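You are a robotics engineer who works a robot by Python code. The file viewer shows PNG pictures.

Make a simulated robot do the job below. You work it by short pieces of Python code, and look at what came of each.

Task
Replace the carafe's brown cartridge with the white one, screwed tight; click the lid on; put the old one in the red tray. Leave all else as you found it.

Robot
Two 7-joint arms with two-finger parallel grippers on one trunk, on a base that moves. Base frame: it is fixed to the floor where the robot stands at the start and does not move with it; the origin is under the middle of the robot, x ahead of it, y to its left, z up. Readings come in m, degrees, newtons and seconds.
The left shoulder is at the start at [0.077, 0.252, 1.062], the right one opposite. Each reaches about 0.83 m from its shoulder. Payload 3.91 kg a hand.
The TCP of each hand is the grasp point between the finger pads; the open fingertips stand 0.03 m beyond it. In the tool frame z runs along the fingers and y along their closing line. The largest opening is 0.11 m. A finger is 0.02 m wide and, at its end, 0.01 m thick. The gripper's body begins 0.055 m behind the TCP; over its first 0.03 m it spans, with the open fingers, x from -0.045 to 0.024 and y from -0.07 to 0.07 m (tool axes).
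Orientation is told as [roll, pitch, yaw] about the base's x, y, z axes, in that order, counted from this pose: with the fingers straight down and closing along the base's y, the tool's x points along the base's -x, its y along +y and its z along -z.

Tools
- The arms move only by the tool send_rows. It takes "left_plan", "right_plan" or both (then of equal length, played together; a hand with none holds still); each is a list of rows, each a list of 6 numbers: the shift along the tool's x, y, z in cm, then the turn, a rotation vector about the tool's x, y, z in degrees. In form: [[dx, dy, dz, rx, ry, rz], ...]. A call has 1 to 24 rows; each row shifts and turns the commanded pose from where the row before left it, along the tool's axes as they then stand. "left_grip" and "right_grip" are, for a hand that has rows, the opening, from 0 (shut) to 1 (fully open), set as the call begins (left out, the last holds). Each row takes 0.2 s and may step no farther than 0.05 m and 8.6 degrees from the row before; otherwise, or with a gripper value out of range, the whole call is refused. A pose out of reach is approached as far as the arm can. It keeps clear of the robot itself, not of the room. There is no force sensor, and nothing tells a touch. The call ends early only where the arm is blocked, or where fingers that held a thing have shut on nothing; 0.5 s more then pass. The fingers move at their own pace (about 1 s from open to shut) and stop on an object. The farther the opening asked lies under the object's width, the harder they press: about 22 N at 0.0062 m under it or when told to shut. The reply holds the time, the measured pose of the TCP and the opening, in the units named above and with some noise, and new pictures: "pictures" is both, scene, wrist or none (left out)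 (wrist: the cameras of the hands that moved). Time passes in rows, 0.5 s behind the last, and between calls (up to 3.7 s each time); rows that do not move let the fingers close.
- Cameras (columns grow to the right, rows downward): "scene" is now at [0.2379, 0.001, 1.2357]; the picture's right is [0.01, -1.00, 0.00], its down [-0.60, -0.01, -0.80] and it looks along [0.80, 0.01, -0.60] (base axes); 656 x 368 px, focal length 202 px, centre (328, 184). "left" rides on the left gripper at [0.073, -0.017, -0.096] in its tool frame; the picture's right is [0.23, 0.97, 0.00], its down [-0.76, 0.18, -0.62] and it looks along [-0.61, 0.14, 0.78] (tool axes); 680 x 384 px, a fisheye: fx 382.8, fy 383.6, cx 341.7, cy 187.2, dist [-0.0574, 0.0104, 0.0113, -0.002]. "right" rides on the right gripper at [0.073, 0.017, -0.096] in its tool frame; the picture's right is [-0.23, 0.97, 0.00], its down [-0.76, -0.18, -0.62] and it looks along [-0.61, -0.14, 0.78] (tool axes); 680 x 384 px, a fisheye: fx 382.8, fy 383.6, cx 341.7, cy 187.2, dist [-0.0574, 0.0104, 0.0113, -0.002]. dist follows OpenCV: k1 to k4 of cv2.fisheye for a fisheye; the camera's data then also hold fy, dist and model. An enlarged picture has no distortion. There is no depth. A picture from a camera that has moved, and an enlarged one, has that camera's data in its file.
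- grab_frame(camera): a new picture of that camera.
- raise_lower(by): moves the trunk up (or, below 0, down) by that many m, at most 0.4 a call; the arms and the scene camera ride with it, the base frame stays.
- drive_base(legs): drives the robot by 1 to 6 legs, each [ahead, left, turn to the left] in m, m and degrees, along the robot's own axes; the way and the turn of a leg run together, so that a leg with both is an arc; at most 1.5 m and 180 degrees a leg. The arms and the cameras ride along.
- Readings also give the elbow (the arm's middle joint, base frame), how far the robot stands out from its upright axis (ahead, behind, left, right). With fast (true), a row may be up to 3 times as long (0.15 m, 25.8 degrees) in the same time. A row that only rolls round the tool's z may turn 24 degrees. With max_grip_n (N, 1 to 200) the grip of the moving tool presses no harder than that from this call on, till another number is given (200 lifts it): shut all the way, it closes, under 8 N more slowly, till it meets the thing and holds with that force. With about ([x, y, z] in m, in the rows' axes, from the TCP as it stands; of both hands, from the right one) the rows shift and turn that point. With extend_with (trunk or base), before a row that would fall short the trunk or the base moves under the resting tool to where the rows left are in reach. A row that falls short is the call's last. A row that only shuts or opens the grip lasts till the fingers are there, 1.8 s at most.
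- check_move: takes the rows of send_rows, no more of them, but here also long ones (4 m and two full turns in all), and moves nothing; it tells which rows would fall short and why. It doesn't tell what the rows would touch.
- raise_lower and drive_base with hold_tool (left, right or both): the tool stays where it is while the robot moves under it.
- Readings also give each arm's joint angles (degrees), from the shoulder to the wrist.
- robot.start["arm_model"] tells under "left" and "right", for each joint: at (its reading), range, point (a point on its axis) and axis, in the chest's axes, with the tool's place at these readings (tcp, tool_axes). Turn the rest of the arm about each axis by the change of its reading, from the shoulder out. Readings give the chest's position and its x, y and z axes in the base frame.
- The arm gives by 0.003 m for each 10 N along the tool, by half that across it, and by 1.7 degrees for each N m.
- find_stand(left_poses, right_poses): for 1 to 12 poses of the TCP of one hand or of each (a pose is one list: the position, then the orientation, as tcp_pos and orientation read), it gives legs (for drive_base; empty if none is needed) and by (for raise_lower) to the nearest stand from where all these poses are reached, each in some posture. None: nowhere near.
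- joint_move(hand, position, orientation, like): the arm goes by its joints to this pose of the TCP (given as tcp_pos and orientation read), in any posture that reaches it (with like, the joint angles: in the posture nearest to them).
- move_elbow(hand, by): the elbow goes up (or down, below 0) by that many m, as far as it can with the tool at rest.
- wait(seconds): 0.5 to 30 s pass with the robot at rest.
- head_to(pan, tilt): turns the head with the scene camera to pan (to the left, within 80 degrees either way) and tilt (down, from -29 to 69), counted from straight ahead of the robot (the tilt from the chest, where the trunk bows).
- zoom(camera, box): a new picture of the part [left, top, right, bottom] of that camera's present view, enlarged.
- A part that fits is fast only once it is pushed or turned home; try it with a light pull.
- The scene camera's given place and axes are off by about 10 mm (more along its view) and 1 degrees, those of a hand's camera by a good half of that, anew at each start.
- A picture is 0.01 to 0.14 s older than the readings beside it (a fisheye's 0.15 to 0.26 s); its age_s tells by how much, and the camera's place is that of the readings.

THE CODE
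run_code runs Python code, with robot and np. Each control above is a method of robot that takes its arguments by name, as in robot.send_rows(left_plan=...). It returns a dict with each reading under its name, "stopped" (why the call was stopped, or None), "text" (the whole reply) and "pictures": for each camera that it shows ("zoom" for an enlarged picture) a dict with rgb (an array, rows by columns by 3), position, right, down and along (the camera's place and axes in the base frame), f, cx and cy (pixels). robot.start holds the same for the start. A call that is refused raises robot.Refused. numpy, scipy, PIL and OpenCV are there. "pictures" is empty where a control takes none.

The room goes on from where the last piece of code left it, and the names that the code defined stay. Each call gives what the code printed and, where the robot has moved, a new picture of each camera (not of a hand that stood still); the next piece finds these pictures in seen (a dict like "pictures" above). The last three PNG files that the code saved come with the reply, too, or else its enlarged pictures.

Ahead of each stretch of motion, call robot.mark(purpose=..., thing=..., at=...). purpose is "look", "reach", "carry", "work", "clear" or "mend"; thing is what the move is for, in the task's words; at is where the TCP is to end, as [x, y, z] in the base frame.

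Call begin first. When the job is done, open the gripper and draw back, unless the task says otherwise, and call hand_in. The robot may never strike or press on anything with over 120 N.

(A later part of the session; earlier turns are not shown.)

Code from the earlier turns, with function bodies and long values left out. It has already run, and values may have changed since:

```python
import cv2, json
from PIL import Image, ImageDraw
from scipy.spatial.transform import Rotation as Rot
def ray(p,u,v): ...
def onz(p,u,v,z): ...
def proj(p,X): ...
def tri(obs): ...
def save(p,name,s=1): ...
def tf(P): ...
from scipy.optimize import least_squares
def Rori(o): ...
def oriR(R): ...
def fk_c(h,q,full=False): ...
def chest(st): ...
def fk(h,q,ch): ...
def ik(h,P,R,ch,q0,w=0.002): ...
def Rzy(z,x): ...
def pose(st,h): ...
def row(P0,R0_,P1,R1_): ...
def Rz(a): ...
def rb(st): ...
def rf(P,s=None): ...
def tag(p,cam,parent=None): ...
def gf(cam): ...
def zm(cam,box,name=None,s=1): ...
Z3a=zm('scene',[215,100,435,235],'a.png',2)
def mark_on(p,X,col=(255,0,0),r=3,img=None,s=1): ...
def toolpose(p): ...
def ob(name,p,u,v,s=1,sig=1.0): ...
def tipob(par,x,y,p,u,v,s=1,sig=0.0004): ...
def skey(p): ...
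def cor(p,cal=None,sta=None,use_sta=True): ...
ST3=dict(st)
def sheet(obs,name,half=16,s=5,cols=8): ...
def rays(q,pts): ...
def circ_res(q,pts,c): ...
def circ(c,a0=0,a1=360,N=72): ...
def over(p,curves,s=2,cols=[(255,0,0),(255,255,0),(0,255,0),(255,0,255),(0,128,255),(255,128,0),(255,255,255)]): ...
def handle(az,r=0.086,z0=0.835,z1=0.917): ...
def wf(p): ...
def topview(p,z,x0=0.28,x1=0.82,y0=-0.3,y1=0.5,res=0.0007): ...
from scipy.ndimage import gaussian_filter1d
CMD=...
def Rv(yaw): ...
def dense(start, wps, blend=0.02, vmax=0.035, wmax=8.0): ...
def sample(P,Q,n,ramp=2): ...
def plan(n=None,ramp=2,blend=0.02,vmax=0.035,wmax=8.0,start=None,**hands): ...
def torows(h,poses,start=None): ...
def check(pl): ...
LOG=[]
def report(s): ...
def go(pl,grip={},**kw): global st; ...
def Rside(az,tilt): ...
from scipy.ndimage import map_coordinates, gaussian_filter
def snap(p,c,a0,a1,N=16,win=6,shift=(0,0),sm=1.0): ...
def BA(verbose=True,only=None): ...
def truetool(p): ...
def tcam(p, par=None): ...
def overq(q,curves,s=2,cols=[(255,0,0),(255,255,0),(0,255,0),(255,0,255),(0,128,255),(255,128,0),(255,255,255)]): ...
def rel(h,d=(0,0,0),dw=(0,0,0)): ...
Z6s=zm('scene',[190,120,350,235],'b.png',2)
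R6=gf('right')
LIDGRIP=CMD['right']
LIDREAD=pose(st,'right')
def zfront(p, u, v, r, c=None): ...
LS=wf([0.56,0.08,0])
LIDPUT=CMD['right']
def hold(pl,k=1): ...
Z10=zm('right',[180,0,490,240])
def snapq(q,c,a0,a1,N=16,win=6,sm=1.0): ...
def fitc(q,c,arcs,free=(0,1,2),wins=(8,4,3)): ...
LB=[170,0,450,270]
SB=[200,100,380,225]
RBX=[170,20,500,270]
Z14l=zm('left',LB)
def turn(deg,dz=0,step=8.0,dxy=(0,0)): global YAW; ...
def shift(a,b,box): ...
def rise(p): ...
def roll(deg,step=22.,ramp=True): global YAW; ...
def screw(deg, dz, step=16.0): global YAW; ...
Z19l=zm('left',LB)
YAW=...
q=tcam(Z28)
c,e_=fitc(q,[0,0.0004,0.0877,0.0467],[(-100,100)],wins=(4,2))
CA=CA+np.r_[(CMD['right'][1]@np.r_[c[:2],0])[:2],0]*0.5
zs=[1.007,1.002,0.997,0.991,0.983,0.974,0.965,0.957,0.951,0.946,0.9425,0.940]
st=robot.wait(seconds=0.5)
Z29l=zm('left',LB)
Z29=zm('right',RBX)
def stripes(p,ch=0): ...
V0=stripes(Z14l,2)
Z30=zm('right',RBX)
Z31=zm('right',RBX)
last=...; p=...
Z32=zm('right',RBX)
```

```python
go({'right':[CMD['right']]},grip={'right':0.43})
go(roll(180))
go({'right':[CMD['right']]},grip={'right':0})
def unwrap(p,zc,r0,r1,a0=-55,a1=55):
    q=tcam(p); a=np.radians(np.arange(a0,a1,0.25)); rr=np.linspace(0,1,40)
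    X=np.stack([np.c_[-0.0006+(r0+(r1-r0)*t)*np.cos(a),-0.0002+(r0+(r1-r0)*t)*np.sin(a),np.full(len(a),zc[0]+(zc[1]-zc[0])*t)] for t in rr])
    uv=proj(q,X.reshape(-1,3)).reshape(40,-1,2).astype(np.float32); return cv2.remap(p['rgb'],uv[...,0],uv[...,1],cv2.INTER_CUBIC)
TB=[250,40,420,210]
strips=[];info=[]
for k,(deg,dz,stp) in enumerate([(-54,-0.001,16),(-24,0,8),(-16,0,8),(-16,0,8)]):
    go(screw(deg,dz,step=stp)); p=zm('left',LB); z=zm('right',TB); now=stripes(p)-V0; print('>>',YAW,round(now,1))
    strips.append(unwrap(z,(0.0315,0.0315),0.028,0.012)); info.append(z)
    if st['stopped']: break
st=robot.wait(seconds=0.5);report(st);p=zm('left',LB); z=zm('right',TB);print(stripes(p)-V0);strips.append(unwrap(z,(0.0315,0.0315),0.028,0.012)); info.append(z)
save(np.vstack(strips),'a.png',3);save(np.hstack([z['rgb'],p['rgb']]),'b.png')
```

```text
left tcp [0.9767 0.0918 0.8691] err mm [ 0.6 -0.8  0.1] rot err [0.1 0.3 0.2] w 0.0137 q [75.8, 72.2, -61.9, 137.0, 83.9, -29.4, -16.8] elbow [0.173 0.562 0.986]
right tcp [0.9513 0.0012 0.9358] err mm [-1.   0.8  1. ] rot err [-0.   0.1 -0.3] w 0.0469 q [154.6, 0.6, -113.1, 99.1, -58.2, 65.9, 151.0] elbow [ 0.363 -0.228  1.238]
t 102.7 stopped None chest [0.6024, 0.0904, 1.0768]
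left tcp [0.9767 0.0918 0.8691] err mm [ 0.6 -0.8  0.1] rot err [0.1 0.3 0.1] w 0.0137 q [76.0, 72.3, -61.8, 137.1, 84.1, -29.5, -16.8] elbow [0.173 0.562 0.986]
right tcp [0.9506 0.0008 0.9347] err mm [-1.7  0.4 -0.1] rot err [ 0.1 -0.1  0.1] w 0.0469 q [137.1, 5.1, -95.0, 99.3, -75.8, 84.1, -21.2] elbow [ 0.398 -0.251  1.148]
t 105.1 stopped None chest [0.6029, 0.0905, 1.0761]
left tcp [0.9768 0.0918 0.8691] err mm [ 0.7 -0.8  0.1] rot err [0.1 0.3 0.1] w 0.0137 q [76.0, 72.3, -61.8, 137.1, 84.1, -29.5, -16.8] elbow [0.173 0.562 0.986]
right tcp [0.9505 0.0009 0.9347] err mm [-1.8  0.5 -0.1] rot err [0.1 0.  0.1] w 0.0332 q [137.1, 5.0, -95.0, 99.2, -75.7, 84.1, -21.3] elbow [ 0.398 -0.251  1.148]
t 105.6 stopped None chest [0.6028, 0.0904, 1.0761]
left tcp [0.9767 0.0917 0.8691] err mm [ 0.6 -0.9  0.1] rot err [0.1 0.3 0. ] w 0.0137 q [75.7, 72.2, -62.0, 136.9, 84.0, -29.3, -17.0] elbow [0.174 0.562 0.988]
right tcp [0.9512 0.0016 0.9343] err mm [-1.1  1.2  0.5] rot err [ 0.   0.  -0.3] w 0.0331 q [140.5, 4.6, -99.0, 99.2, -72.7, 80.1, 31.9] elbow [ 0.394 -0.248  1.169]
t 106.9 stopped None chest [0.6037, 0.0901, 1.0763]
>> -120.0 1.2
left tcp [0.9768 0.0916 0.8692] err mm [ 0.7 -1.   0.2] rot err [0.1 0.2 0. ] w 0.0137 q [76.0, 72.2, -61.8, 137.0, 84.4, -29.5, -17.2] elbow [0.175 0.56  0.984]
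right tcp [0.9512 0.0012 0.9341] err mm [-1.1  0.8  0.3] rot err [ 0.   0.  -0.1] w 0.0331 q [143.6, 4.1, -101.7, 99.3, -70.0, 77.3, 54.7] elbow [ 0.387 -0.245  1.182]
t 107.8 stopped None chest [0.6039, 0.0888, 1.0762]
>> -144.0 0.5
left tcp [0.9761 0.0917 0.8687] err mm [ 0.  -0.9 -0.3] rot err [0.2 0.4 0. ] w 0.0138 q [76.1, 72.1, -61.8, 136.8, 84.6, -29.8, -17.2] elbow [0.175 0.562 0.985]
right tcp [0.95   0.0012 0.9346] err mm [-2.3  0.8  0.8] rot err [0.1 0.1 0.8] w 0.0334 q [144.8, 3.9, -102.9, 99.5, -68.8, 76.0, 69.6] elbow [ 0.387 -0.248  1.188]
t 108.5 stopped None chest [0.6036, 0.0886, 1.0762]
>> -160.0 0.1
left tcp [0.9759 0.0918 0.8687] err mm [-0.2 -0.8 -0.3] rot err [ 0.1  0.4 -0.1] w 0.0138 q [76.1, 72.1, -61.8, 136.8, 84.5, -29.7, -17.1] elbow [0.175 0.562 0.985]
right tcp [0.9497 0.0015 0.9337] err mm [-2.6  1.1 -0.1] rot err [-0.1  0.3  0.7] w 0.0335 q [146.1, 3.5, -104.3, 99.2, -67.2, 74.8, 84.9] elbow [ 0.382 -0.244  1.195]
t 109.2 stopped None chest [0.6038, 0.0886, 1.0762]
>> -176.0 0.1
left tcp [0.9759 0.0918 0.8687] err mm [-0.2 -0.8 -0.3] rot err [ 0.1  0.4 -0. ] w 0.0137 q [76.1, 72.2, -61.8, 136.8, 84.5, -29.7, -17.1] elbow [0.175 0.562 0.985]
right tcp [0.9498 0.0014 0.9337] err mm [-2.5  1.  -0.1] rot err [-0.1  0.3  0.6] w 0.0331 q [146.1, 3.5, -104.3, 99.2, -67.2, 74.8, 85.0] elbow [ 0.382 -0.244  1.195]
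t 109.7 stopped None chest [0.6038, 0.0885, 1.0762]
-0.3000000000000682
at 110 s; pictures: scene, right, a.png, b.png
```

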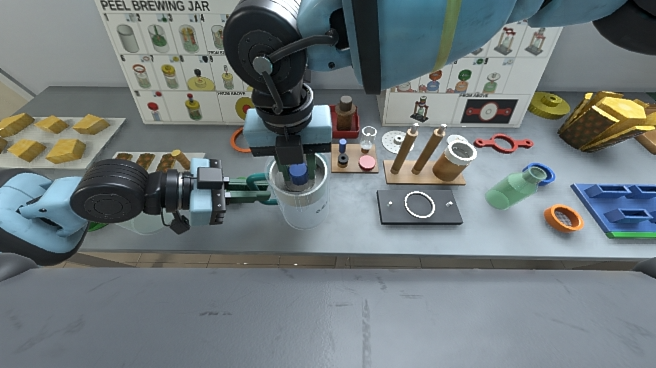

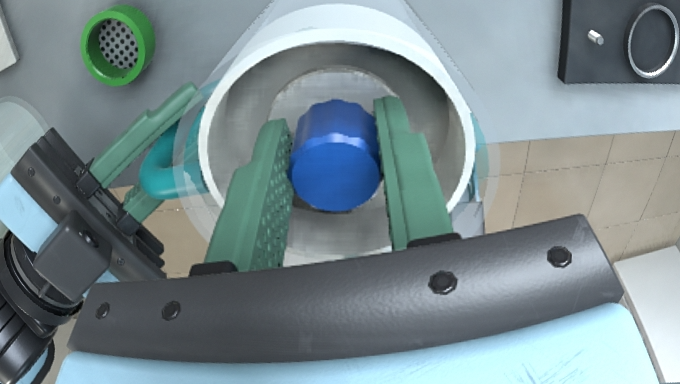

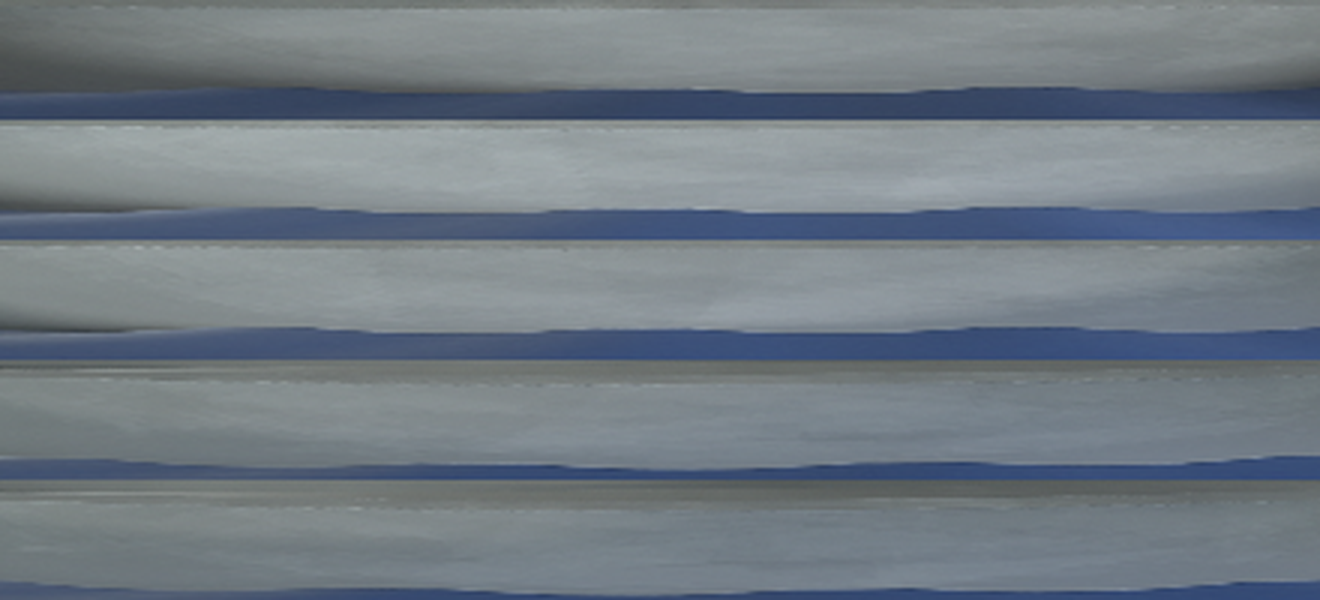

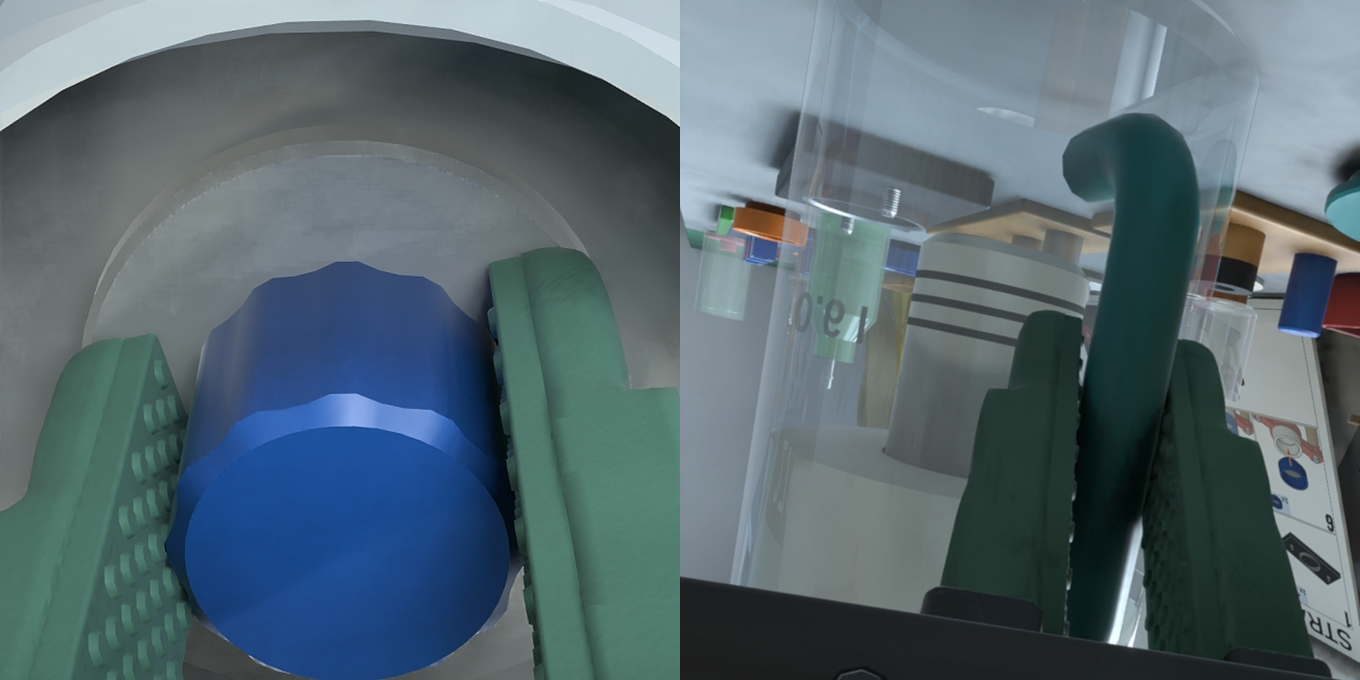

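```python
cl,e_=fitc(tcam(Z10),[0,0,0.0385,0.0555],[(-75,75),(160,200)],wins=(6,3,2));print('lid after release',cl,e_)
cl0,e_=fitc(tcam(R6),[0,0,0.0346,0.0555],[(-75,-25),(30,75),(165,195)],wins=(4,2,2));print('lid as gripped',cl0,e_)
robot.mark(purpose='clear',thing='white cartridge',at=[float(CA[0]),float(CA[1]),0.99])
go({'right':[CMD['right']]},grip={'right':0.43})
gl=LIDPUT[0]+[0,0,-0.003]
pl=plan(right=[(CA+[0,0,0.975],Rv(-176)),(CA+[0,0,1.0],Rv(-172)),(LS+[0,0,0.995],Rv(-138)),(LS+[0,0,0.87],Rv(-120)),(gl,Rv(-120))],vmax=0.03,blend=0.014,ramp=3)
r=robot.check_move(right_plan=torows('right',pl['right']));print(len(pl['right']),r['text'])
for P,R in pl['right']: print(rf(P,ST3).round(3),end='; ')
Z33l=zm('left',LB);print(stripes(Z33l)-V0);Z33=zm('right',RBX);save(np.hstack([Z33['rgb'],Z33l['rgb']]),'a.png')
```

```text
lid after release [ 0.0011 -0.0003  0.0358  0.0555] 0.21419781268100838
lid as gripped [ 0.0014 -0.0003  0.033   0.0555] 0.17730106501326826
left tcp [0.9758 0.0915 0.8685] err mm [-0.3 -1.1 -0.5] rot err [0.2 0.3 0.3] w 0.0137 q [75.9, 72.2, -61.8, 137.1, 83.8, -29.5, -16.4] elbow [0.175 0.564 0.985]
right tcp [0.9515 0.001  0.9353] err mm [-0.8  0.6  1.5] rot err [-0.1  0.  -0.2] w 0.0471 q [146.3, 3.4, -104.4, 99.2, -67.3, 74.6, 85.7] elbow [ 0.383 -0.24   1.194]
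t 110.2 stopped None chest [0.6039, 0.0888, 1.0762]
16 every row is in reach
[0.416 0.056 0.941]; [0.416 0.056 0.956]; [0.416 0.056 0.978]; [0.426 0.058 0.997]; [0.454 0.062 0.999]; [0.483 0.067 0.998]; [0.513 0.072 0.997]; [0.542 0.077 0.995]; [0.559 0.08  0.982]; [0.56  0.08  0.953]; [0.56  0.08  0.923]; [0.56  0.08  0.893]; [0.56  0.08  0.863]; [0.56  0.08  0.841]; [0.56  0.08  0.826]; [0.56  0.08  0.818]; -0.6000000000001364
at 110 s; pictures: scene, right, a.png
```

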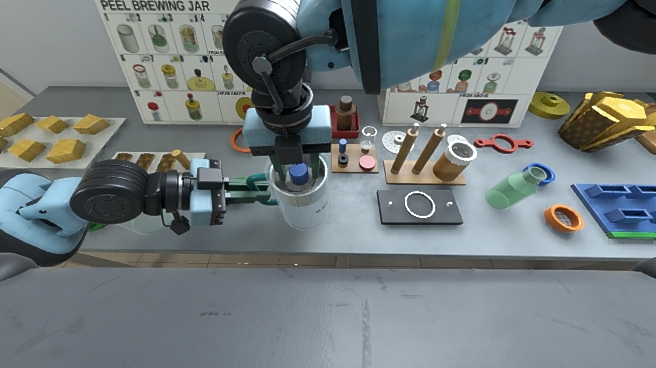

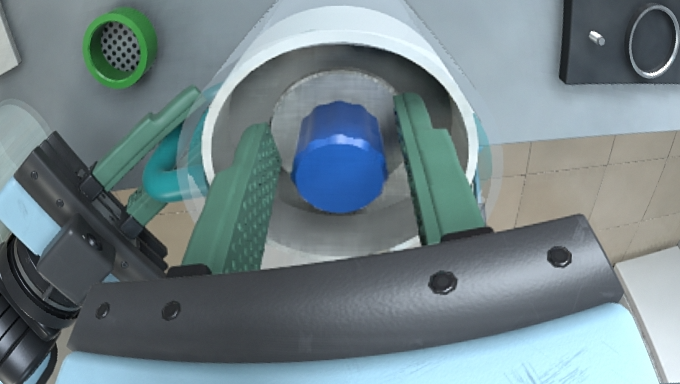

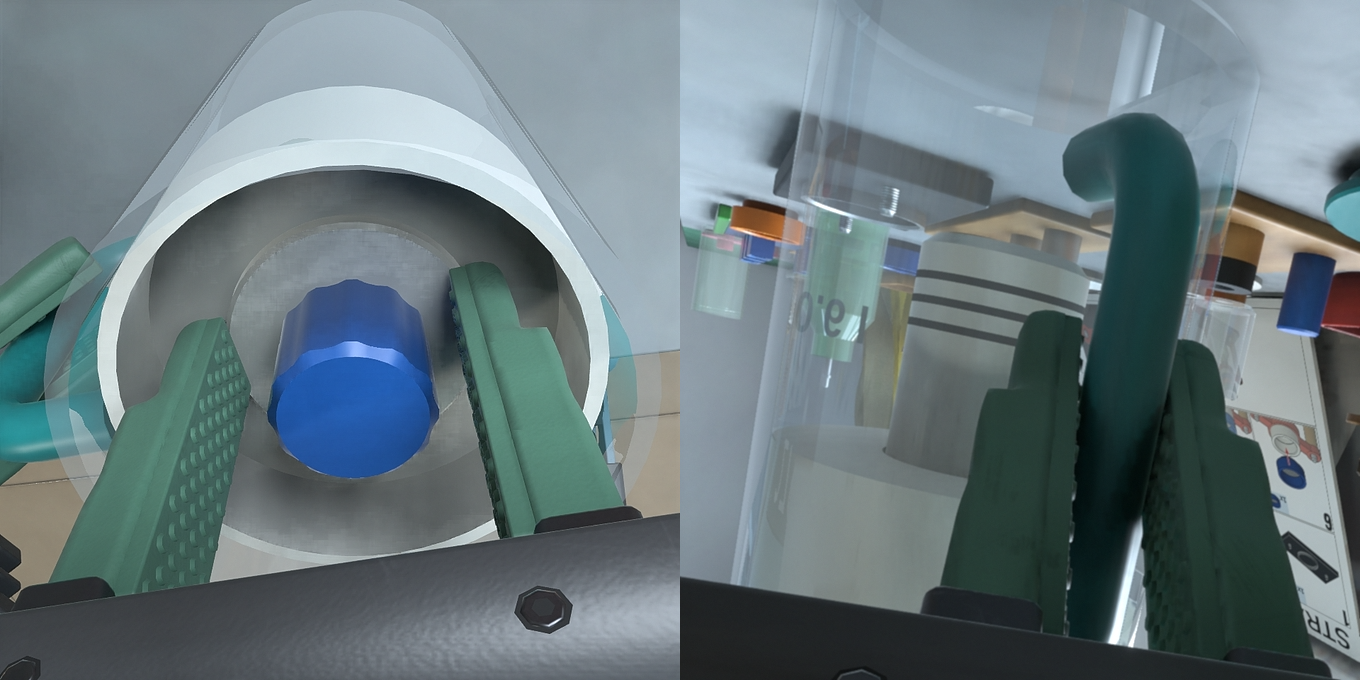

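```python
robot.mark(purpose='reach',thing='lid',at=[float(x) for x in gl])
go(pl,grip={'right':0.43}); st=robot.wait(seconds=0.5); report(st)
Z34=zm('right',[180,0,490,240]);R34=gf('right')
cl,e_=fitc(tcam(Z34),[0.001,0,0.034,0.0555],[(-75,75),(160,200)],wins=(7,3,2));print('lid',cl,e_)
save(overq(tcam(Z34),[circ(cl)],1),'a.png')
Z34s=zm('scene',[240,130,360,235]);q=cor(Z34s)
cf,e_=fitc(q,[0.946,0.0,0.9246,0.0503],[(-180,180)],free=(0,1),wins=(6,3,2));print(cf,e_)
x,y=cf[:2]
save(over(Z34s,[circ(cf),circ([x,y,0.93,0.015]),circ([x,y,0.9394,0.055]),circ([x,y,0.7793,0.055]),circ([x,y,0.885,0.0503])]),'b.png');save(Z34s,'c.png',2)
```

```text
left tcp [0.9757 0.0915 0.8685] err mm [-0.4 -1.1 -0.5] rot err [0.  0.3 0.2] w 0.0137 q [75.8, 72.2, -61.9, 137.0, 84.0, -29.4, -16.7] elbow [0.175 0.564 0.985]
right tcp [ 1.0943 -0.0356  0.8161] err mm [-0.  -0.7 -2.1] rot err [-0.1  0.2 -0.3] w 0.0471 q [124.1, -7.9, -106.1, 57.8, -79.3, 77.5, 4.5] elbow [ 0.403 -0.176  1.069]
t 113.8 stopped None chest [0.6033, 0.0889, 1.0772]
left tcp [0.9757 0.0915 0.8685] err mm [-0.4 -1.1 -0.5] rot err [0.  0.3 0.2] w 0.0137 q [75.8, 72.2, -61.9, 137.0, 84.0, -29.4, -16.7] elbow [0.175 0.564 0.985]
right tcp [ 1.0942 -0.0356  0.8163] err mm [-0.1 -0.7 -1.9] rot err [-0.1  0.2 -0.3] w 0.0471 q [124.1, -7.9, -106.1, 57.9, -79.3, 77.5, 4.5] elbow [ 0.402 -0.177  1.07 ]
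t 114.3 stopped None chest [0.6033, 0.0889, 1.0772]
lid [0.0008 0.0003 0.0323 0.0555] 0.18594418580193448
[0.9479 0.0015 0.9246 0.0503] 0.07469681820223074
at 114 s; pictures: scene, right, a.png, b.png, c.png
```

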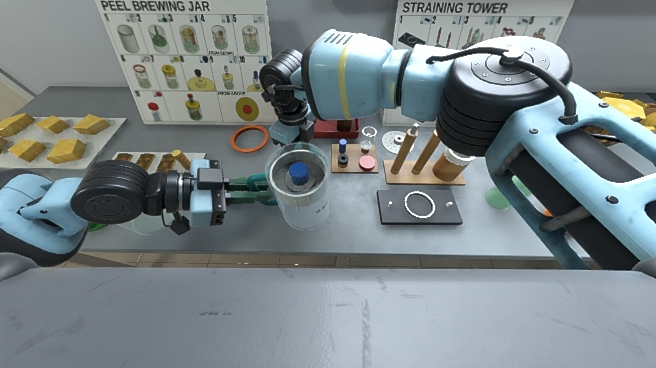

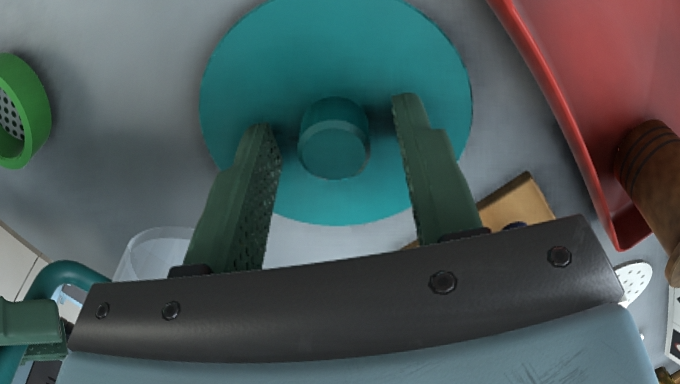

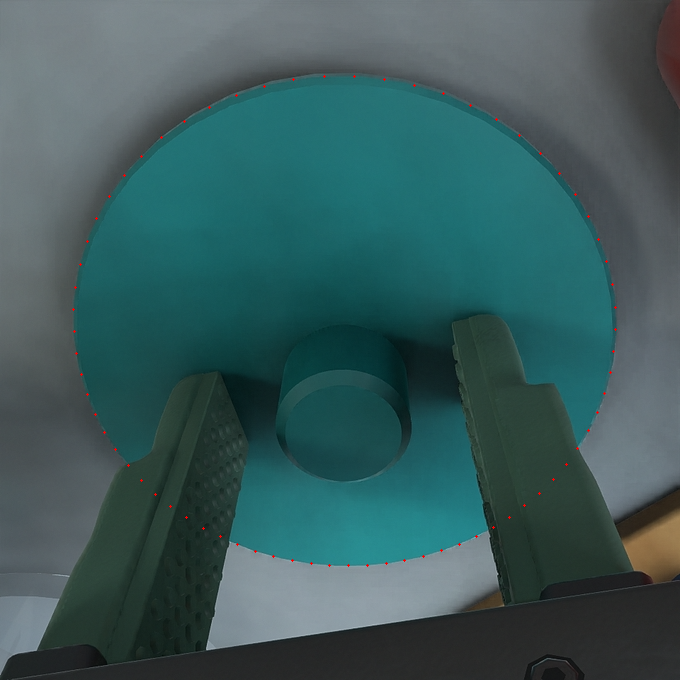

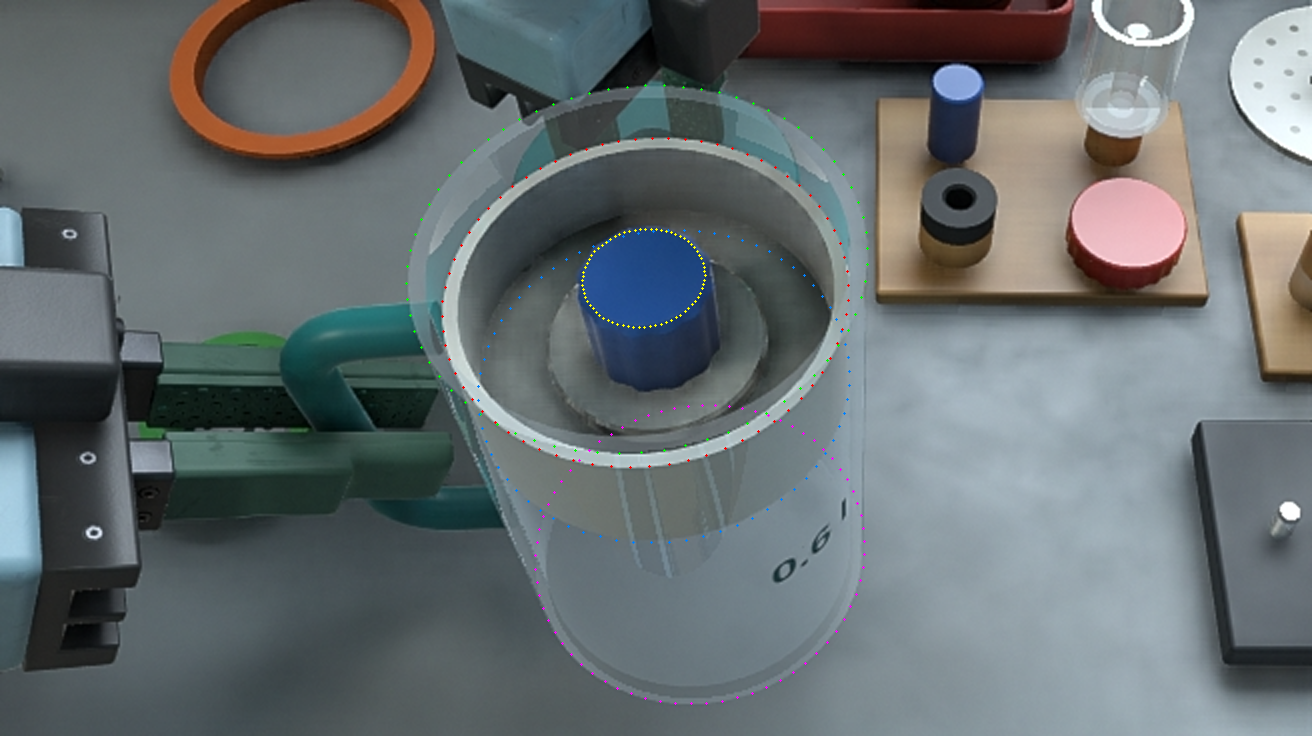

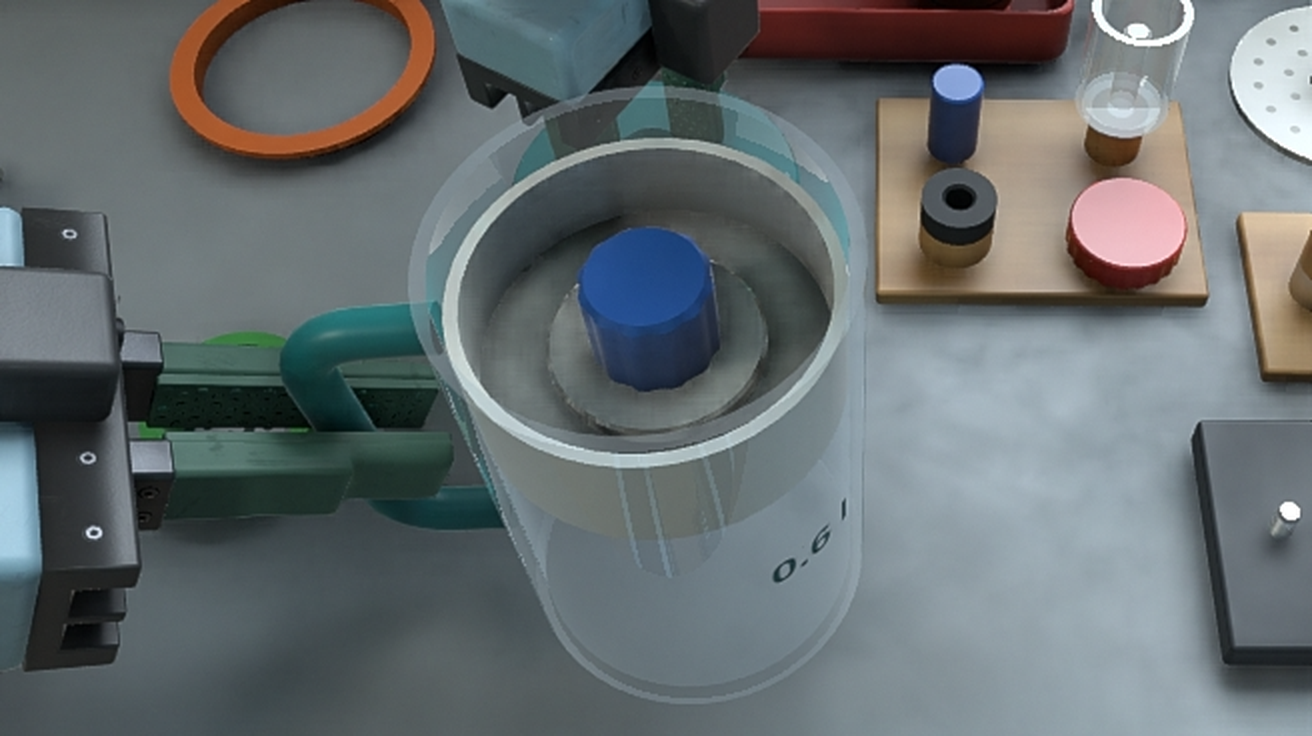

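```python
go({'right':[CMD['right']]},grip={'right':0})
CN=np.array([0.9487,0.0016,0])
pl=plan(right=[(LS+[0,0,0.84],Rv(-120)),(LS+[0,0,1.003],Rv(-85)),(CN+[0,0,1.008],Rv(4)),(CN+[0,0,0.988],Rv(8))],vmax=0.03,blend=0.012,ramp=3)
r=robot.check_move(right_plan=torows('right',pl['right']));print(len(pl['right']),r['text'])
for P,R in pl['right']: print(rf(P,ST3).round(3),end='; ')
assert 'every row' in r['text'] and 0.022<st['right_grip_width']<0.028
robot.mark(purpose='carry',thing='lid',at=[float(CN[0]),float(CN[1]),0.975])
go(pl); st=robot.wait(seconds=0.5); report(st)
Z35=zm('right',[180,0,490,240]);R35=gf('right')
cl,e_=fitc(tcam(R35),[0,0,0.0336,0.0555],[(-75,-25),(30,75),(165,195)],wins=(4,2,2));print('lid in hand',cl,e_)
Z35s=zm('scene',[240,115,360,235],'b.png',2)
P,R=pose(st,'right')
print('then',fitc(cor(Z6s),[0.9513,0,0.9415,0.0555],[(-130,-60),(80,130)],free=(0,1),wins=(4,2)),LIDREAD[0])
print('now',fitc(cor(Z35s),[0.948,0.0015,0.9415+P[2]-LIDREAD[0][2]+(0.033-cl[2]),0.0555],[(-130,-60),(80,130)],free=(0,1),wins=(5,3,2)),P)
save(np.hstack([Z35['rgb']]),'a.png')
```

```text
left tcp [0.9756 0.0915 0.8685] err mm [-0.5 -1.1 -0.5] rot err [0.  0.3 0.2] w 0.0137 q [75.8, 72.2, -61.9, 137.0, 84.0, -29.4, -16.7] elbow [0.175 0.564 0.985]
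right tcp [ 1.0939 -0.0355  0.8163] err mm [-0.4 -0.6 -1.9] rot err [-0.1  0.2 -0.3] w 0.0249 q [124.1, -7.9, -106.1, 57.9, -79.3, 77.5, 4.6] elbow [ 0.402 -0.177  1.07 ]
t 115.5 stopped None chest [0.6032, 0.089, 1.0772]
21 every row is in reach
[0.56  0.08  0.826]; [0.56  0.08  0.841]; [0.56  0.08  0.863]; [0.56  0.08  0.893]; [0.56  0.08  0.923]; [0.56  0.08  0.953]; [0.56  0.08  0.983]; [0.555 0.079 1.002]; [0.542 0.077 1.004]; [0.529 0.075 1.004]; [0.516 0.073 1.004]; [0.503 0.071 1.005]; [0.489 0.068 1.005]; [0.476 0.066 1.006]; [0.463 0.064 1.006]; [0.449 0.062 1.007]; [0.436 0.06  1.007]; [0.423 0.058 1.008]; [0.415 0.056 1.004]; [0.412 0.056 0.995]; [0.412 0.056 0.988]; left tcp [0.9756 0.0915 0.8685] err mm [-0.5 -1.1 -0.5] rot err [0.  0.3 0.2] w 0.0137 q [75.9, 72.3, -61.8, 137.0, 84.1, -29.4, -16.7] elbow [0.178 0.56  0.982]
right tcp [0.9477 0.0006 0.9868] err mm [-1.  -1.  -1.2] rot err [ 0.1  0.1 -0.3] w 0.0249 q [136.3, 5.3, -85.7, 97.8, -75.1, 93.4, -94.3] elbow [ 0.399 -0.253  1.151]
t 120.1 stopped None chest [0.6025, 0.0911, 1.0754]
left tcp [0.9756 0.0915 0.8685] err mm [-0.5 -1.1 -0.5] rot err [0.  0.3 0.2] w 0.0137 q [75.9, 72.3, -61.8, 137.0, 84.1, -29.4, -16.7] elbow [0.178 0.56  0.982]
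right tcp [0.9477 0.0007 0.9871] err mm [-1.  -0.9 -0.9] rot err [ 0.1  0.1 -0.3] w 0.0249 q [136.3, 5.3, -85.6, 97.7, -75.1, 93.5, -94.2] elbow [ 0.399 -0.253  1.151]
t 120.6 stopped None chest [0.6025, 0.0911, 1.0754]
lid in hand [ 0.0013 -0.0004  0.0323  0.0555] 0.2880082523760715
then (array([0.9511, 0.    , 0.9415, 0.0555]), 0.7030041115982206) [ 0.9504 -0.0002  0.9756]
now (array([0.9486, 0.0014, 0.9537, 0.0555]), 0.4171510491144942) [0.9477 0.0007 0.9871]
at 121 s; pictures: scene, right, b.png, a.png
```

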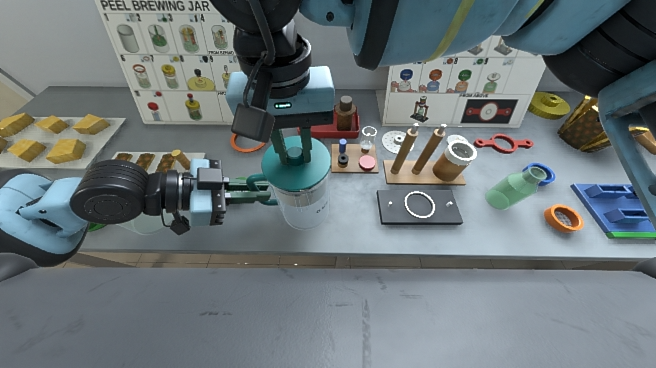

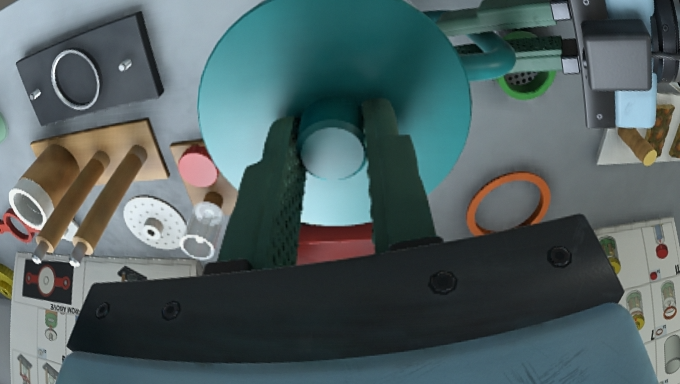

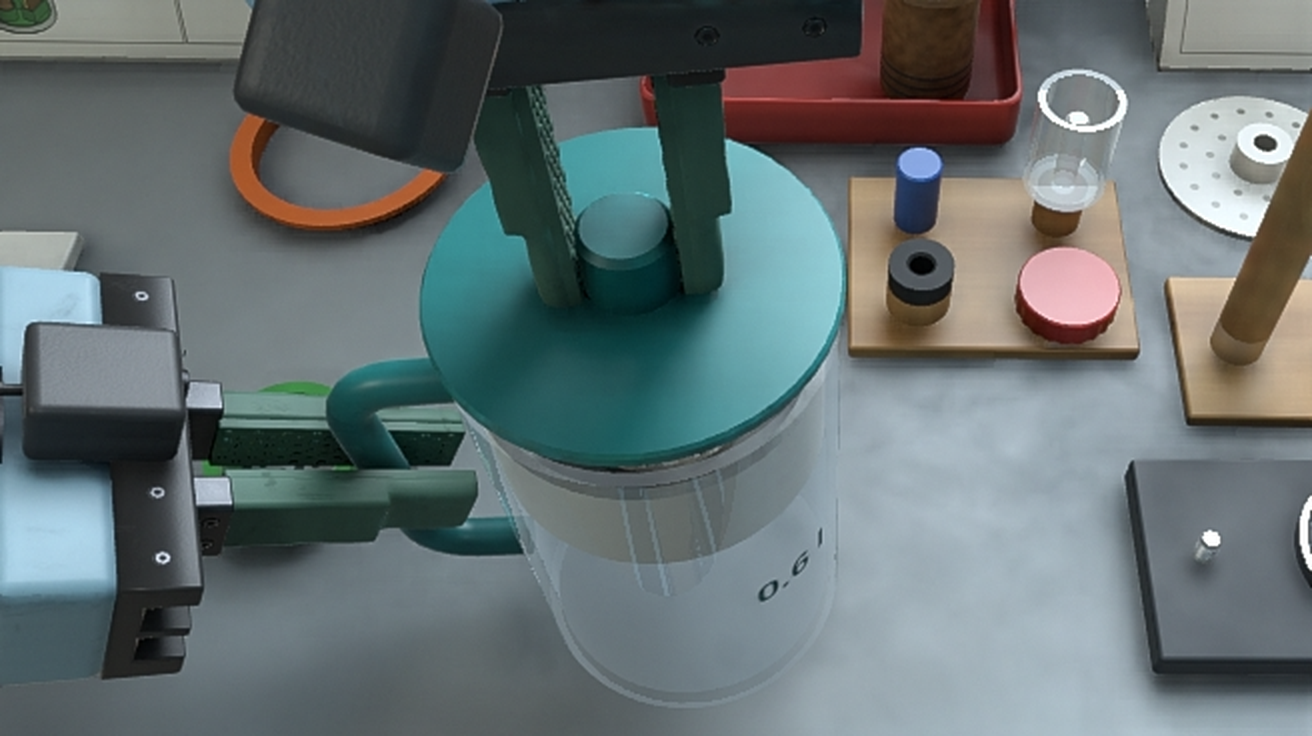

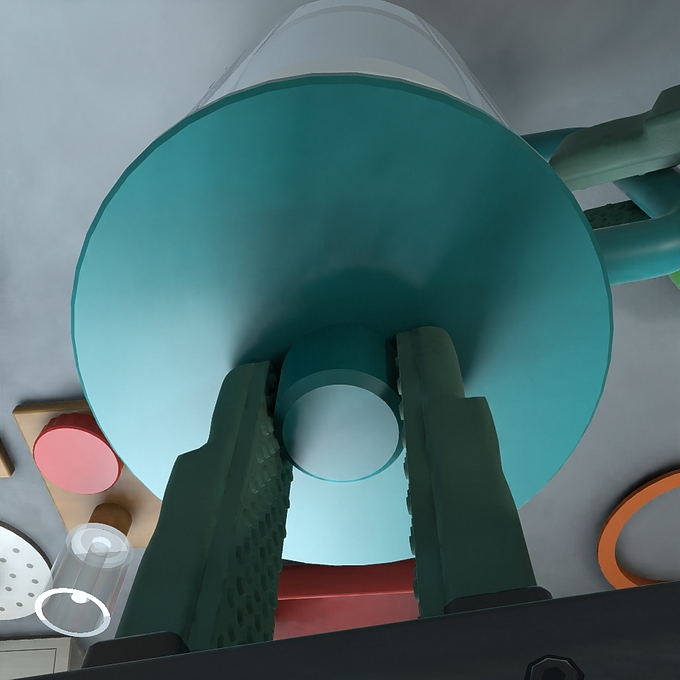

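```python
CN=CN+[-0.0007,0.0003,0]
robot.mark(purpose='work',thing='lid',at=[float(CN[0]),float(CN[1]),0.975])
go({'right':[(CN+[0,0,z],Rv(8)) for z in [0.9855,0.983,0.9805,0.978,0.9755,0.973,0.9705,0.968]]})
st=robot.wait(seconds=0.5); report(st)
def lidcheck():
    R_=gf('right'); cl,e_=fitc(tcam(R_),[0.001,0,0.032,0.0555],[(-75,-25),(30,75),(165,195)],wins=(4,2,2));print('lid in hand',cl,e_,'lid z',st['right_tcp_pos'][2]-cl[2],'seated was',LIDREAD[0][2]-cl0[2])
lidcheck()
Z36s=zm('scene',[190,120,350,235]);save(np.hstack([Z6s['rgb'][:,230:560],Z36s['rgb'][:,230:560]]),'a.png',2)
```

```text
left tcp [0.9755 0.0915 0.8685] err mm [-0.6 -1.1 -0.5] rot err [0.  0.3 0.2] w 0.0137 q [75.9, 72.2, -61.8, 137.0, 84.1, -29.4, -16.8] elbow [0.176 0.559 0.984]
right tcp [0.9474 0.0017 0.976 ] err mm [-0.6 -0.2  8. ] rot err [ 0.  -0.2 -0.4] w 0.0249 q [135.2, 5.3, -86.5, 98.5, -76.5, 92.5, -93.8] elbow [ 0.4   -0.251  1.144]
t 122.4 stopped None chest [0.6021, 0.0911, 1.0755]
left tcp [0.9755 0.0915 0.8685] err mm [-0.6 -1.1 -0.5] rot err [0.  0.4 0.1] w 0.0137 q [75.9, 72.2, -61.8, 137.0, 84.1, -29.4, -16.8] elbow [0.176 0.559 0.984]
right tcp [0.9474 0.0018 0.976 ] err mm [-0.6 -0.1  8. ] rot err [ 0.  -0.2 -0.4] w 0.0249 q [135.2, 5.3, -86.5, 98.5, -76.5, 92.6, -93.8] elbow [ 0.4   -0.251  1.144]
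t 122.9 stopped None chest [0.602, 0.0911, 1.0755]
lid in hand [ 0.0013 -0.0004  0.0324  0.0555] 0.26634493138860293 lid z 0.9435548207997768 seated was 0.9425795152606721
at 123 s; pictures: scene, right, a.png
```

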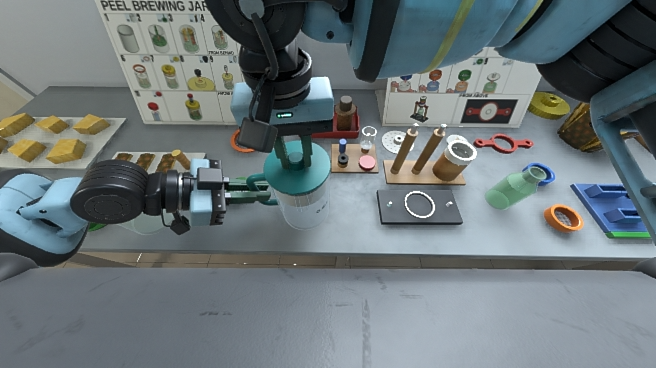

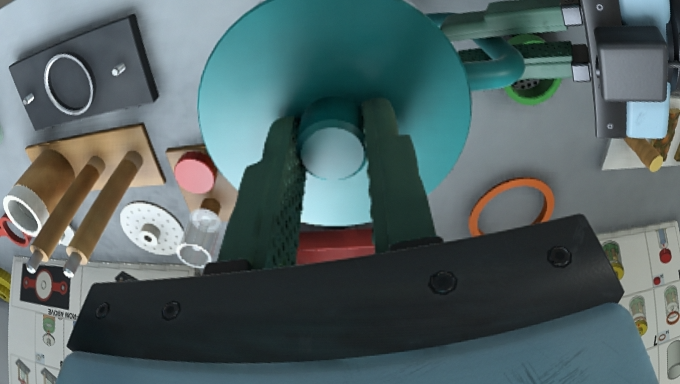

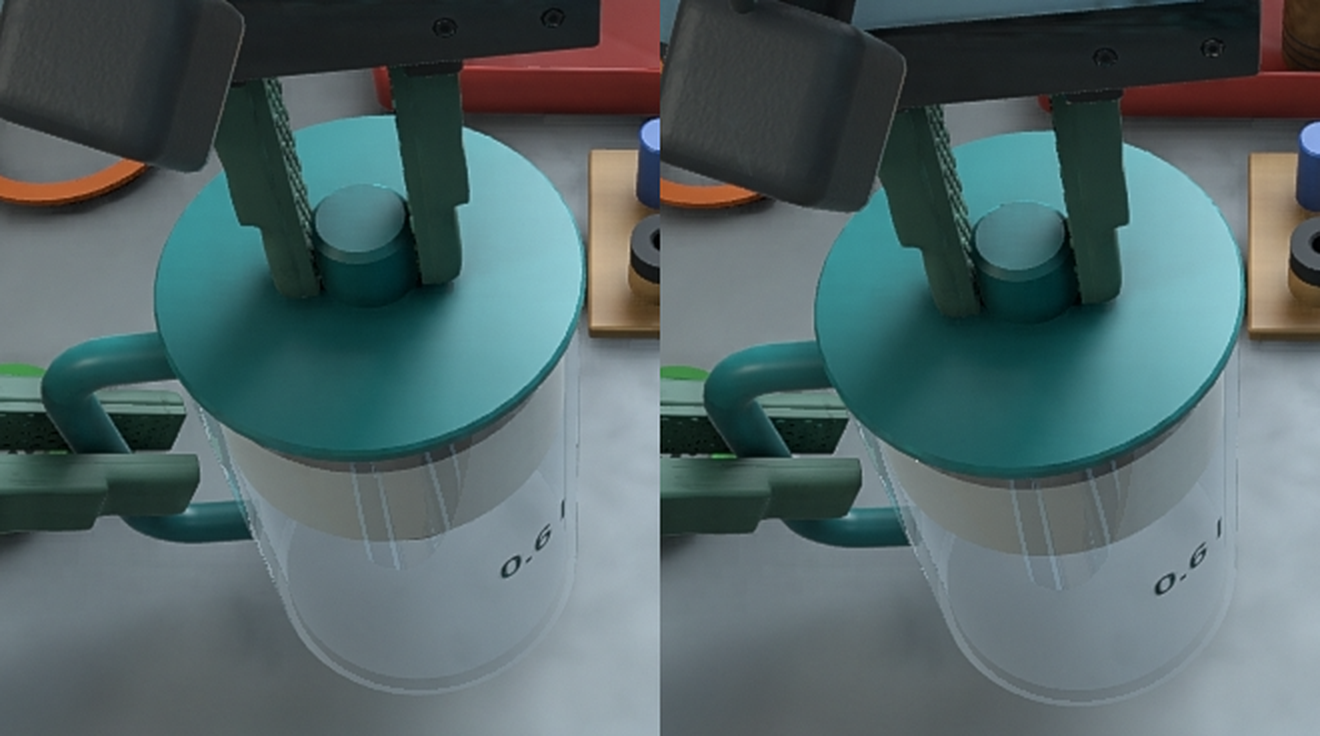

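```python
def lidseat(p,c0):
    q=cor(p); cb,e1=fitc(q,[*c0,0.885,0.0503],[(110,225)],free=(0,1),wins=(4,2,2))
    cf,e2=fitc(q,[*cb[:2],0.9246,0.0503],[(135,205)],free=(2,),wins=(1.5,1.5))
    cl,e3=fitc(q,[*cb[:2],0.9394,0.0555],[(115,230)],free=(2,),wins=(2,1.5))
    ck,e4=fitc(q,[*cb[:2],0.943,0.0545],[(-100,-60)],free=(2,),wins=(3,2))
    print('axis',cb[:2],'funnel top %.4f lid front edge %.4f back edge %.4f'%(cf[2],cl[2],ck[2]),np.round([e1,e2,e3,e4],2))
lidseat(Z6s,(0.9513,0));lidseat(Z3a,(0.9513,0));lidseat(Z36s,(0.948,0.0015))
```

```text
axis [ 0.9523 -0.0003] funnel top 0.9232 lid front edge 0.9376 back edge 0.9439 [0.19 0.15 0.33 0.25]
axis [ 0.9526 -0.0002] funnel top 0.9232 lid front edge 0.9435 back edge 0.9441 [0.19 0.09 0.08 0.35]
axis [0.9486 0.0014] funnel top 0.9231 lid front edge 0.9375 back edge 0.9439 [0.03 0.04 0.13 0.37]
at 123 s; pictures: none, as the robot has not moved
```

```python
go({'right':[(CN+[0,0,z],Rv(8)) for z in [0.972,0.975,0.9768,0.9778]]})
st=robot.wait(seconds=0.5); report(st); lidcheck()
Z37s=zm('scene',[190,120,350,235],'a.png',2);lidseat(Z37s,(0.948,0.0015))
```

```text
left tcp [0.9754 0.0915 0.8686] err mm [-0.7 -1.1 -0.4] rot err [0.  0.3 0.1] w 0.0137 q [75.9, 72.3, -61.8, 137.1, 84.1, -29.4, -16.8] elbow [0.175 0.561 0.985]
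right tcp [0.9471 0.0018 0.9761] err mm [-0.9 -0.1 -1.7] rot err [-0.1 -0.2 -0.4] w 0.0249 q [135.3, 5.4, -86.5, 98.7, -76.5, 92.6, -93.5] elbow [ 0.4   -0.251  1.144]
t 123.8 stopped None chest [0.6027, 0.091, 1.0753]
left tcp [0.9755 0.0915 0.8685] err mm [-0.6 -1.1 -0.5] rot err [0.  0.3 0.2] w 0.0137 q [75.9, 72.2, -61.8, 137.0, 84.1, -29.5, -16.8] elbow [0.175 0.561 0.984]
right tcp [0.9469 0.0026 0.9761] err mm [-1.1  0.7 -1.7] rot err [ 0.1 -0.1 -0.3] w 0.0249 q [135.4, 5.4, -86.3, 98.5, -76.2, 92.7, -93.8] elbow [ 0.402 -0.255  1.144]
t 124.3 stopped None chest [0.6025, 0.0911, 1.0754]
lid in hand [ 0.0013 -0.0004  0.0323  0.0555] 0.22249447997891356 lid z 0.9437881141818578 seated was 0.9425795152606721
axis [0.9484 0.0014] funnel top 0.9231 lid front edge 0.9387 back edge 0.9454 [0.03 0.12 0.26 0.23]
at 124 s; pictures: scene, a.png
```

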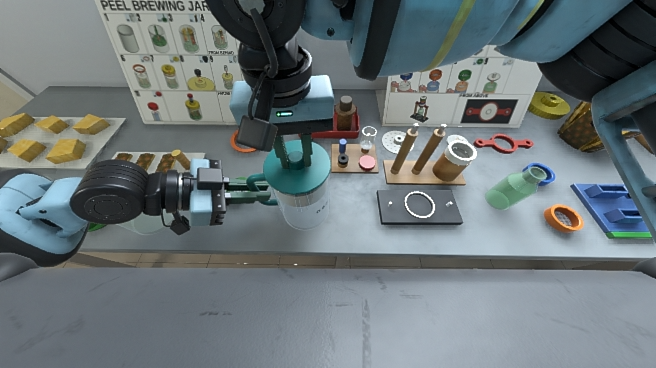

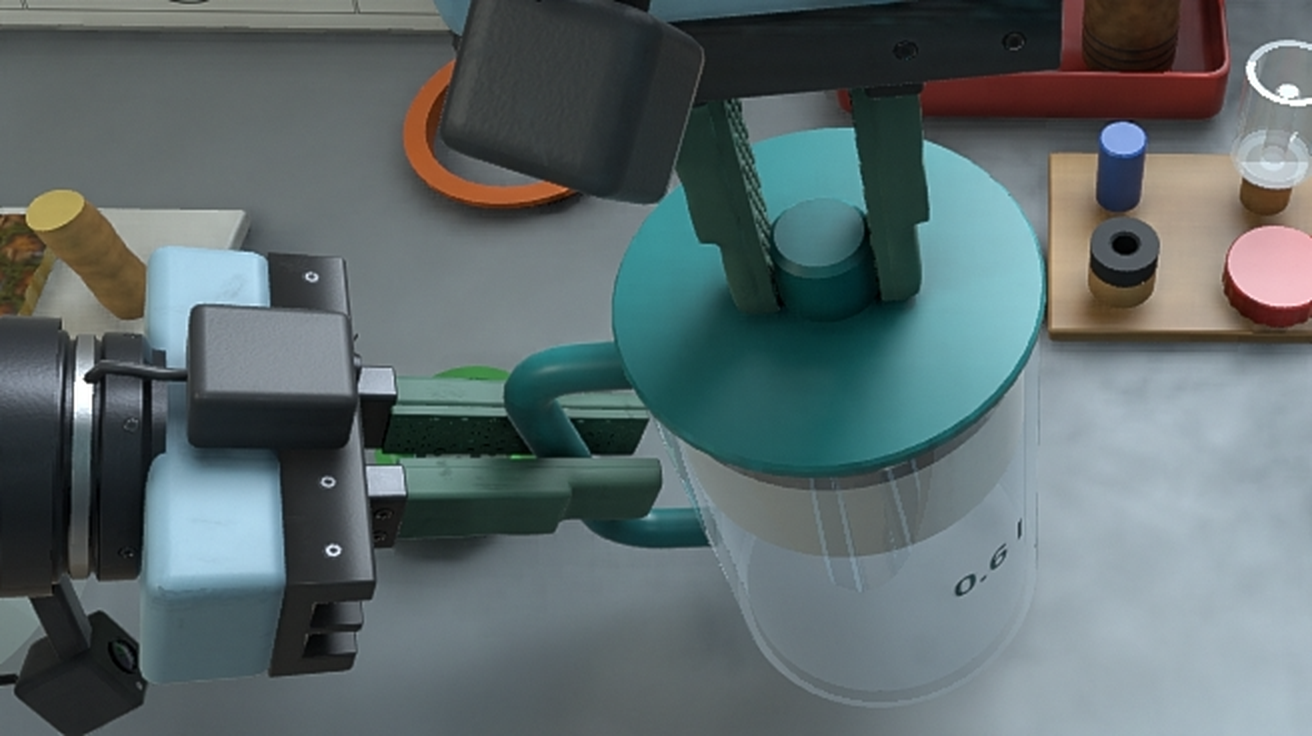

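```python
R37=gf('right')
def relpose(a,b,boxes):
    ga=cv2.cvtColor(a['rgb'],cv2.COLOR_RGB2GRAY);gb=cv2.cvtColor(b['rgb'],cv2.COLOR_RGB2GRAY); qa=cor(a,use_sta=False); qb=cor(b,use_sta=False)
    X=[];U=[]
    for (x0,y0,x1,y1),z in boxes:
        m=np.zeros_like(ga);m[y0:y1,x0:x1]=255; p=cv2.goodFeaturesToTrack(ga,12,0.05,6,mask=m)
        if p is None: continue
        Xs=np.array([onz(qa,u,v,z) for u,v in p[:,0]]); p0=proj(qb,Xs).astype(np.float32)[:,None]
        p1,ok,er=cv2.calcOpticalFlowPyrLK(ga,gb,p,p0.copy(),winSize=(13,13),maxLevel=0,flags=cv2.OPTFLOW_USE_INITIAL_FLOW)
        X+=list(Xs[ok[:,0]>0]);U+=list(p1[ok[:,0]>0,0])
    X=np.array(X);U=np.array(U);Pa,Ra=toolpose(a)
    def f(x):
        dR=Rot.from_rotvec(x[3:]).as_matrix();q=dict(qa);q['position']=Pa+x[:3]+dR@(qa['position']-Pa)
        for k in['right','down','along']:q[k]=dR@qa[k]
        return (proj(q,X)-U).ravel()
    r=least_squares(f,np.zeros(6),x_scale=.01);r=least_squares(f,r.x,loss='cauchy',f_scale=.2,x_scale=.01); return (r.x[:3]*1000).round(2),np.degrees(r.x[3:]).round(2),len(X),np.median(abs(r.fun)).round(2)
BX=[((5,5,165,125),0.793),((118,195,185,252),0.785),((470,172,560,222),0.787),((600,135,680,175),0.783),((15,262,190,335),0.81),((100,118,175,190),0.785)]
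for nm,p,cz in [('hover',R35,0.988),('pull',R37,0.9778)]: print(nm,'cmd dz',round((cz-LIDGRIP[0][2])*1000,2),relpose(R6,p,BX))
print(relpose(R35,R37,BX))
for p,c in [(Z6s,[0.9523,-0.0003,0.942]),(Z35s,[0.9486,0.0014,0.954]),(Z36s,[0.9486,0.0014,0.942]),(Z37s,[0.9486,0.0014,0.943])]:
    print(fitc(cor(p),[*c,0.0555],[(-125,-60),(20,65)],wins=(4,2,2)))
for m,s in LOG[-6:]: print(m['right'][0],s['right_tcp_pos'],fk('right',s['right_joint angles'],chest(s))[0])
```

```text
hover cmd dz 12.7 (array([-4.52,  2.07, 11.43]), array([ 0.14, -0.22, -0.16]), 64, np.float64(0.33))
pull cmd dz 2.5 (array([-4.49,  1.21, -0.66]), array([ 0.14, -0.42, -0.31]), 64, np.float64(0.23))
(array([  0.03,  -1.05, -12.24]), array([ 0.01, -0.17, -0.12]), 62, np.float64(0.31))
(array([ 0.9522, -0.0002,  0.9422,  0.0555]), 0.21866028957678713)
(array([0.9483, 0.0015, 0.9543, 0.0555]), 0.23494607995197772)
(array([0.9477, 0.0016, 0.9427, 0.0555]), 0.2718933991719087)
(array([0.9476, 0.0017, 0.9444, 0.0555]), 0.20994908362091233)
[0.9523 0.0004 0.9338] [0.9515, 0.001, 0.9353] [0.9516 0.0002 0.9352]
[ 1.0943 -0.0349  0.8182] [1.0943, -0.0356, 0.8161] [ 1.0938 -0.0355  0.818 ]
[ 1.0943 -0.0349  0.8182] [1.0939, -0.0355, 0.8163] [ 1.0933 -0.0349  0.8179]
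[0.9487 0.0016 0.988 ] [0.9477, 0.0006, 0.9868] [0.9458 0.0026 0.9855]
[0.948  0.0019 0.968 ] [0.9474, 0.0017, 0.976] [0.9459 0.0031 0.9739]
[0.948  0.0019 0.9778] [0.9471, 0.0018, 0.9761] [0.9457 0.0023 0.9739]
at 124 s; pictures: none, as the robot has not moved
```

```python
import glob
fs=sorted(glob.glob('*_right.png'));print(fs[-8:])
Z38s=zm('scene',[190,120,350,235]);lidseat(Z38s,(0.948,0.0015));print(Z36s['age_s'],Z37s['age_s'],Z38s['age_s'],Z36s['position'],Z37s['position'])
def flow(a,b,pts):
    ga=cv2.cvtColor(a,cv2.COLOR_RGB2GRAY);gb=cv2.cvtColor(b,cv2.COLOR_RGB2GRAY);p=np.array(list(pts.values()),np.float32)[:,None]
    p1,ok,er=cv2.calcOpticalFlowPyrLK(ga,gb,p,None,winSize=(21,21),maxLevel=1)
    return {k:tuple(np.round((p1-p)[i,0].astype(float),2).tolist()) for i,k in enumerate(pts)}
print(flow(Z36s['rgb'],Z37s['rgb'],dict(screw1=(452,28),screw2=(506,24),peg=(561,70),blk=(562,122),label=(490,285),handle=(258,190),lidL=(308,155),lidR=(522,145),lidF=(412,238),lidB=(412,66),lscrew=(164,241))))
for f in fs[-6:]:
    im=np.array(Image.open(f).convert('RGB'))
    if im.shape==R37['rgb'].shape: print(f,flow(im,R37['rgb'],dict(pin1=(119,70),pin2=(30,98),disc=(149,236),cork=(655,162),post=(68,268),ring=(548,200),lhand=(572,16),knob=(333,165))))
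```

```text
[]
axis [0.9484 0.0013] funnel top 0.9231 lid front edge 0.9387 back edge 0.9454 [0.04 0.08 0.29 0.23]
0.027 0.033 0.033 [0.7456 0.0286 1.2064] [0.7461 0.0285 1.2063]
{'screw1': (0.25, -3.42), 'screw2': (0.82, -3.09), 'peg': (0.15, 0.08), 'blk': (0.22, 0.15), 'label': (0.22, 0.56), 'handle': (0.13, 0.2), 'lidL': (-1.19, -1.14), 'lidR': (0.25, 0.47), 'lidF': (-0.09, 0.11), 'lidB': (-0.73, -1.71), 'lscrew': (-0.02, 0.39)}
at 124 s; pictures: 360_zoom.png
```

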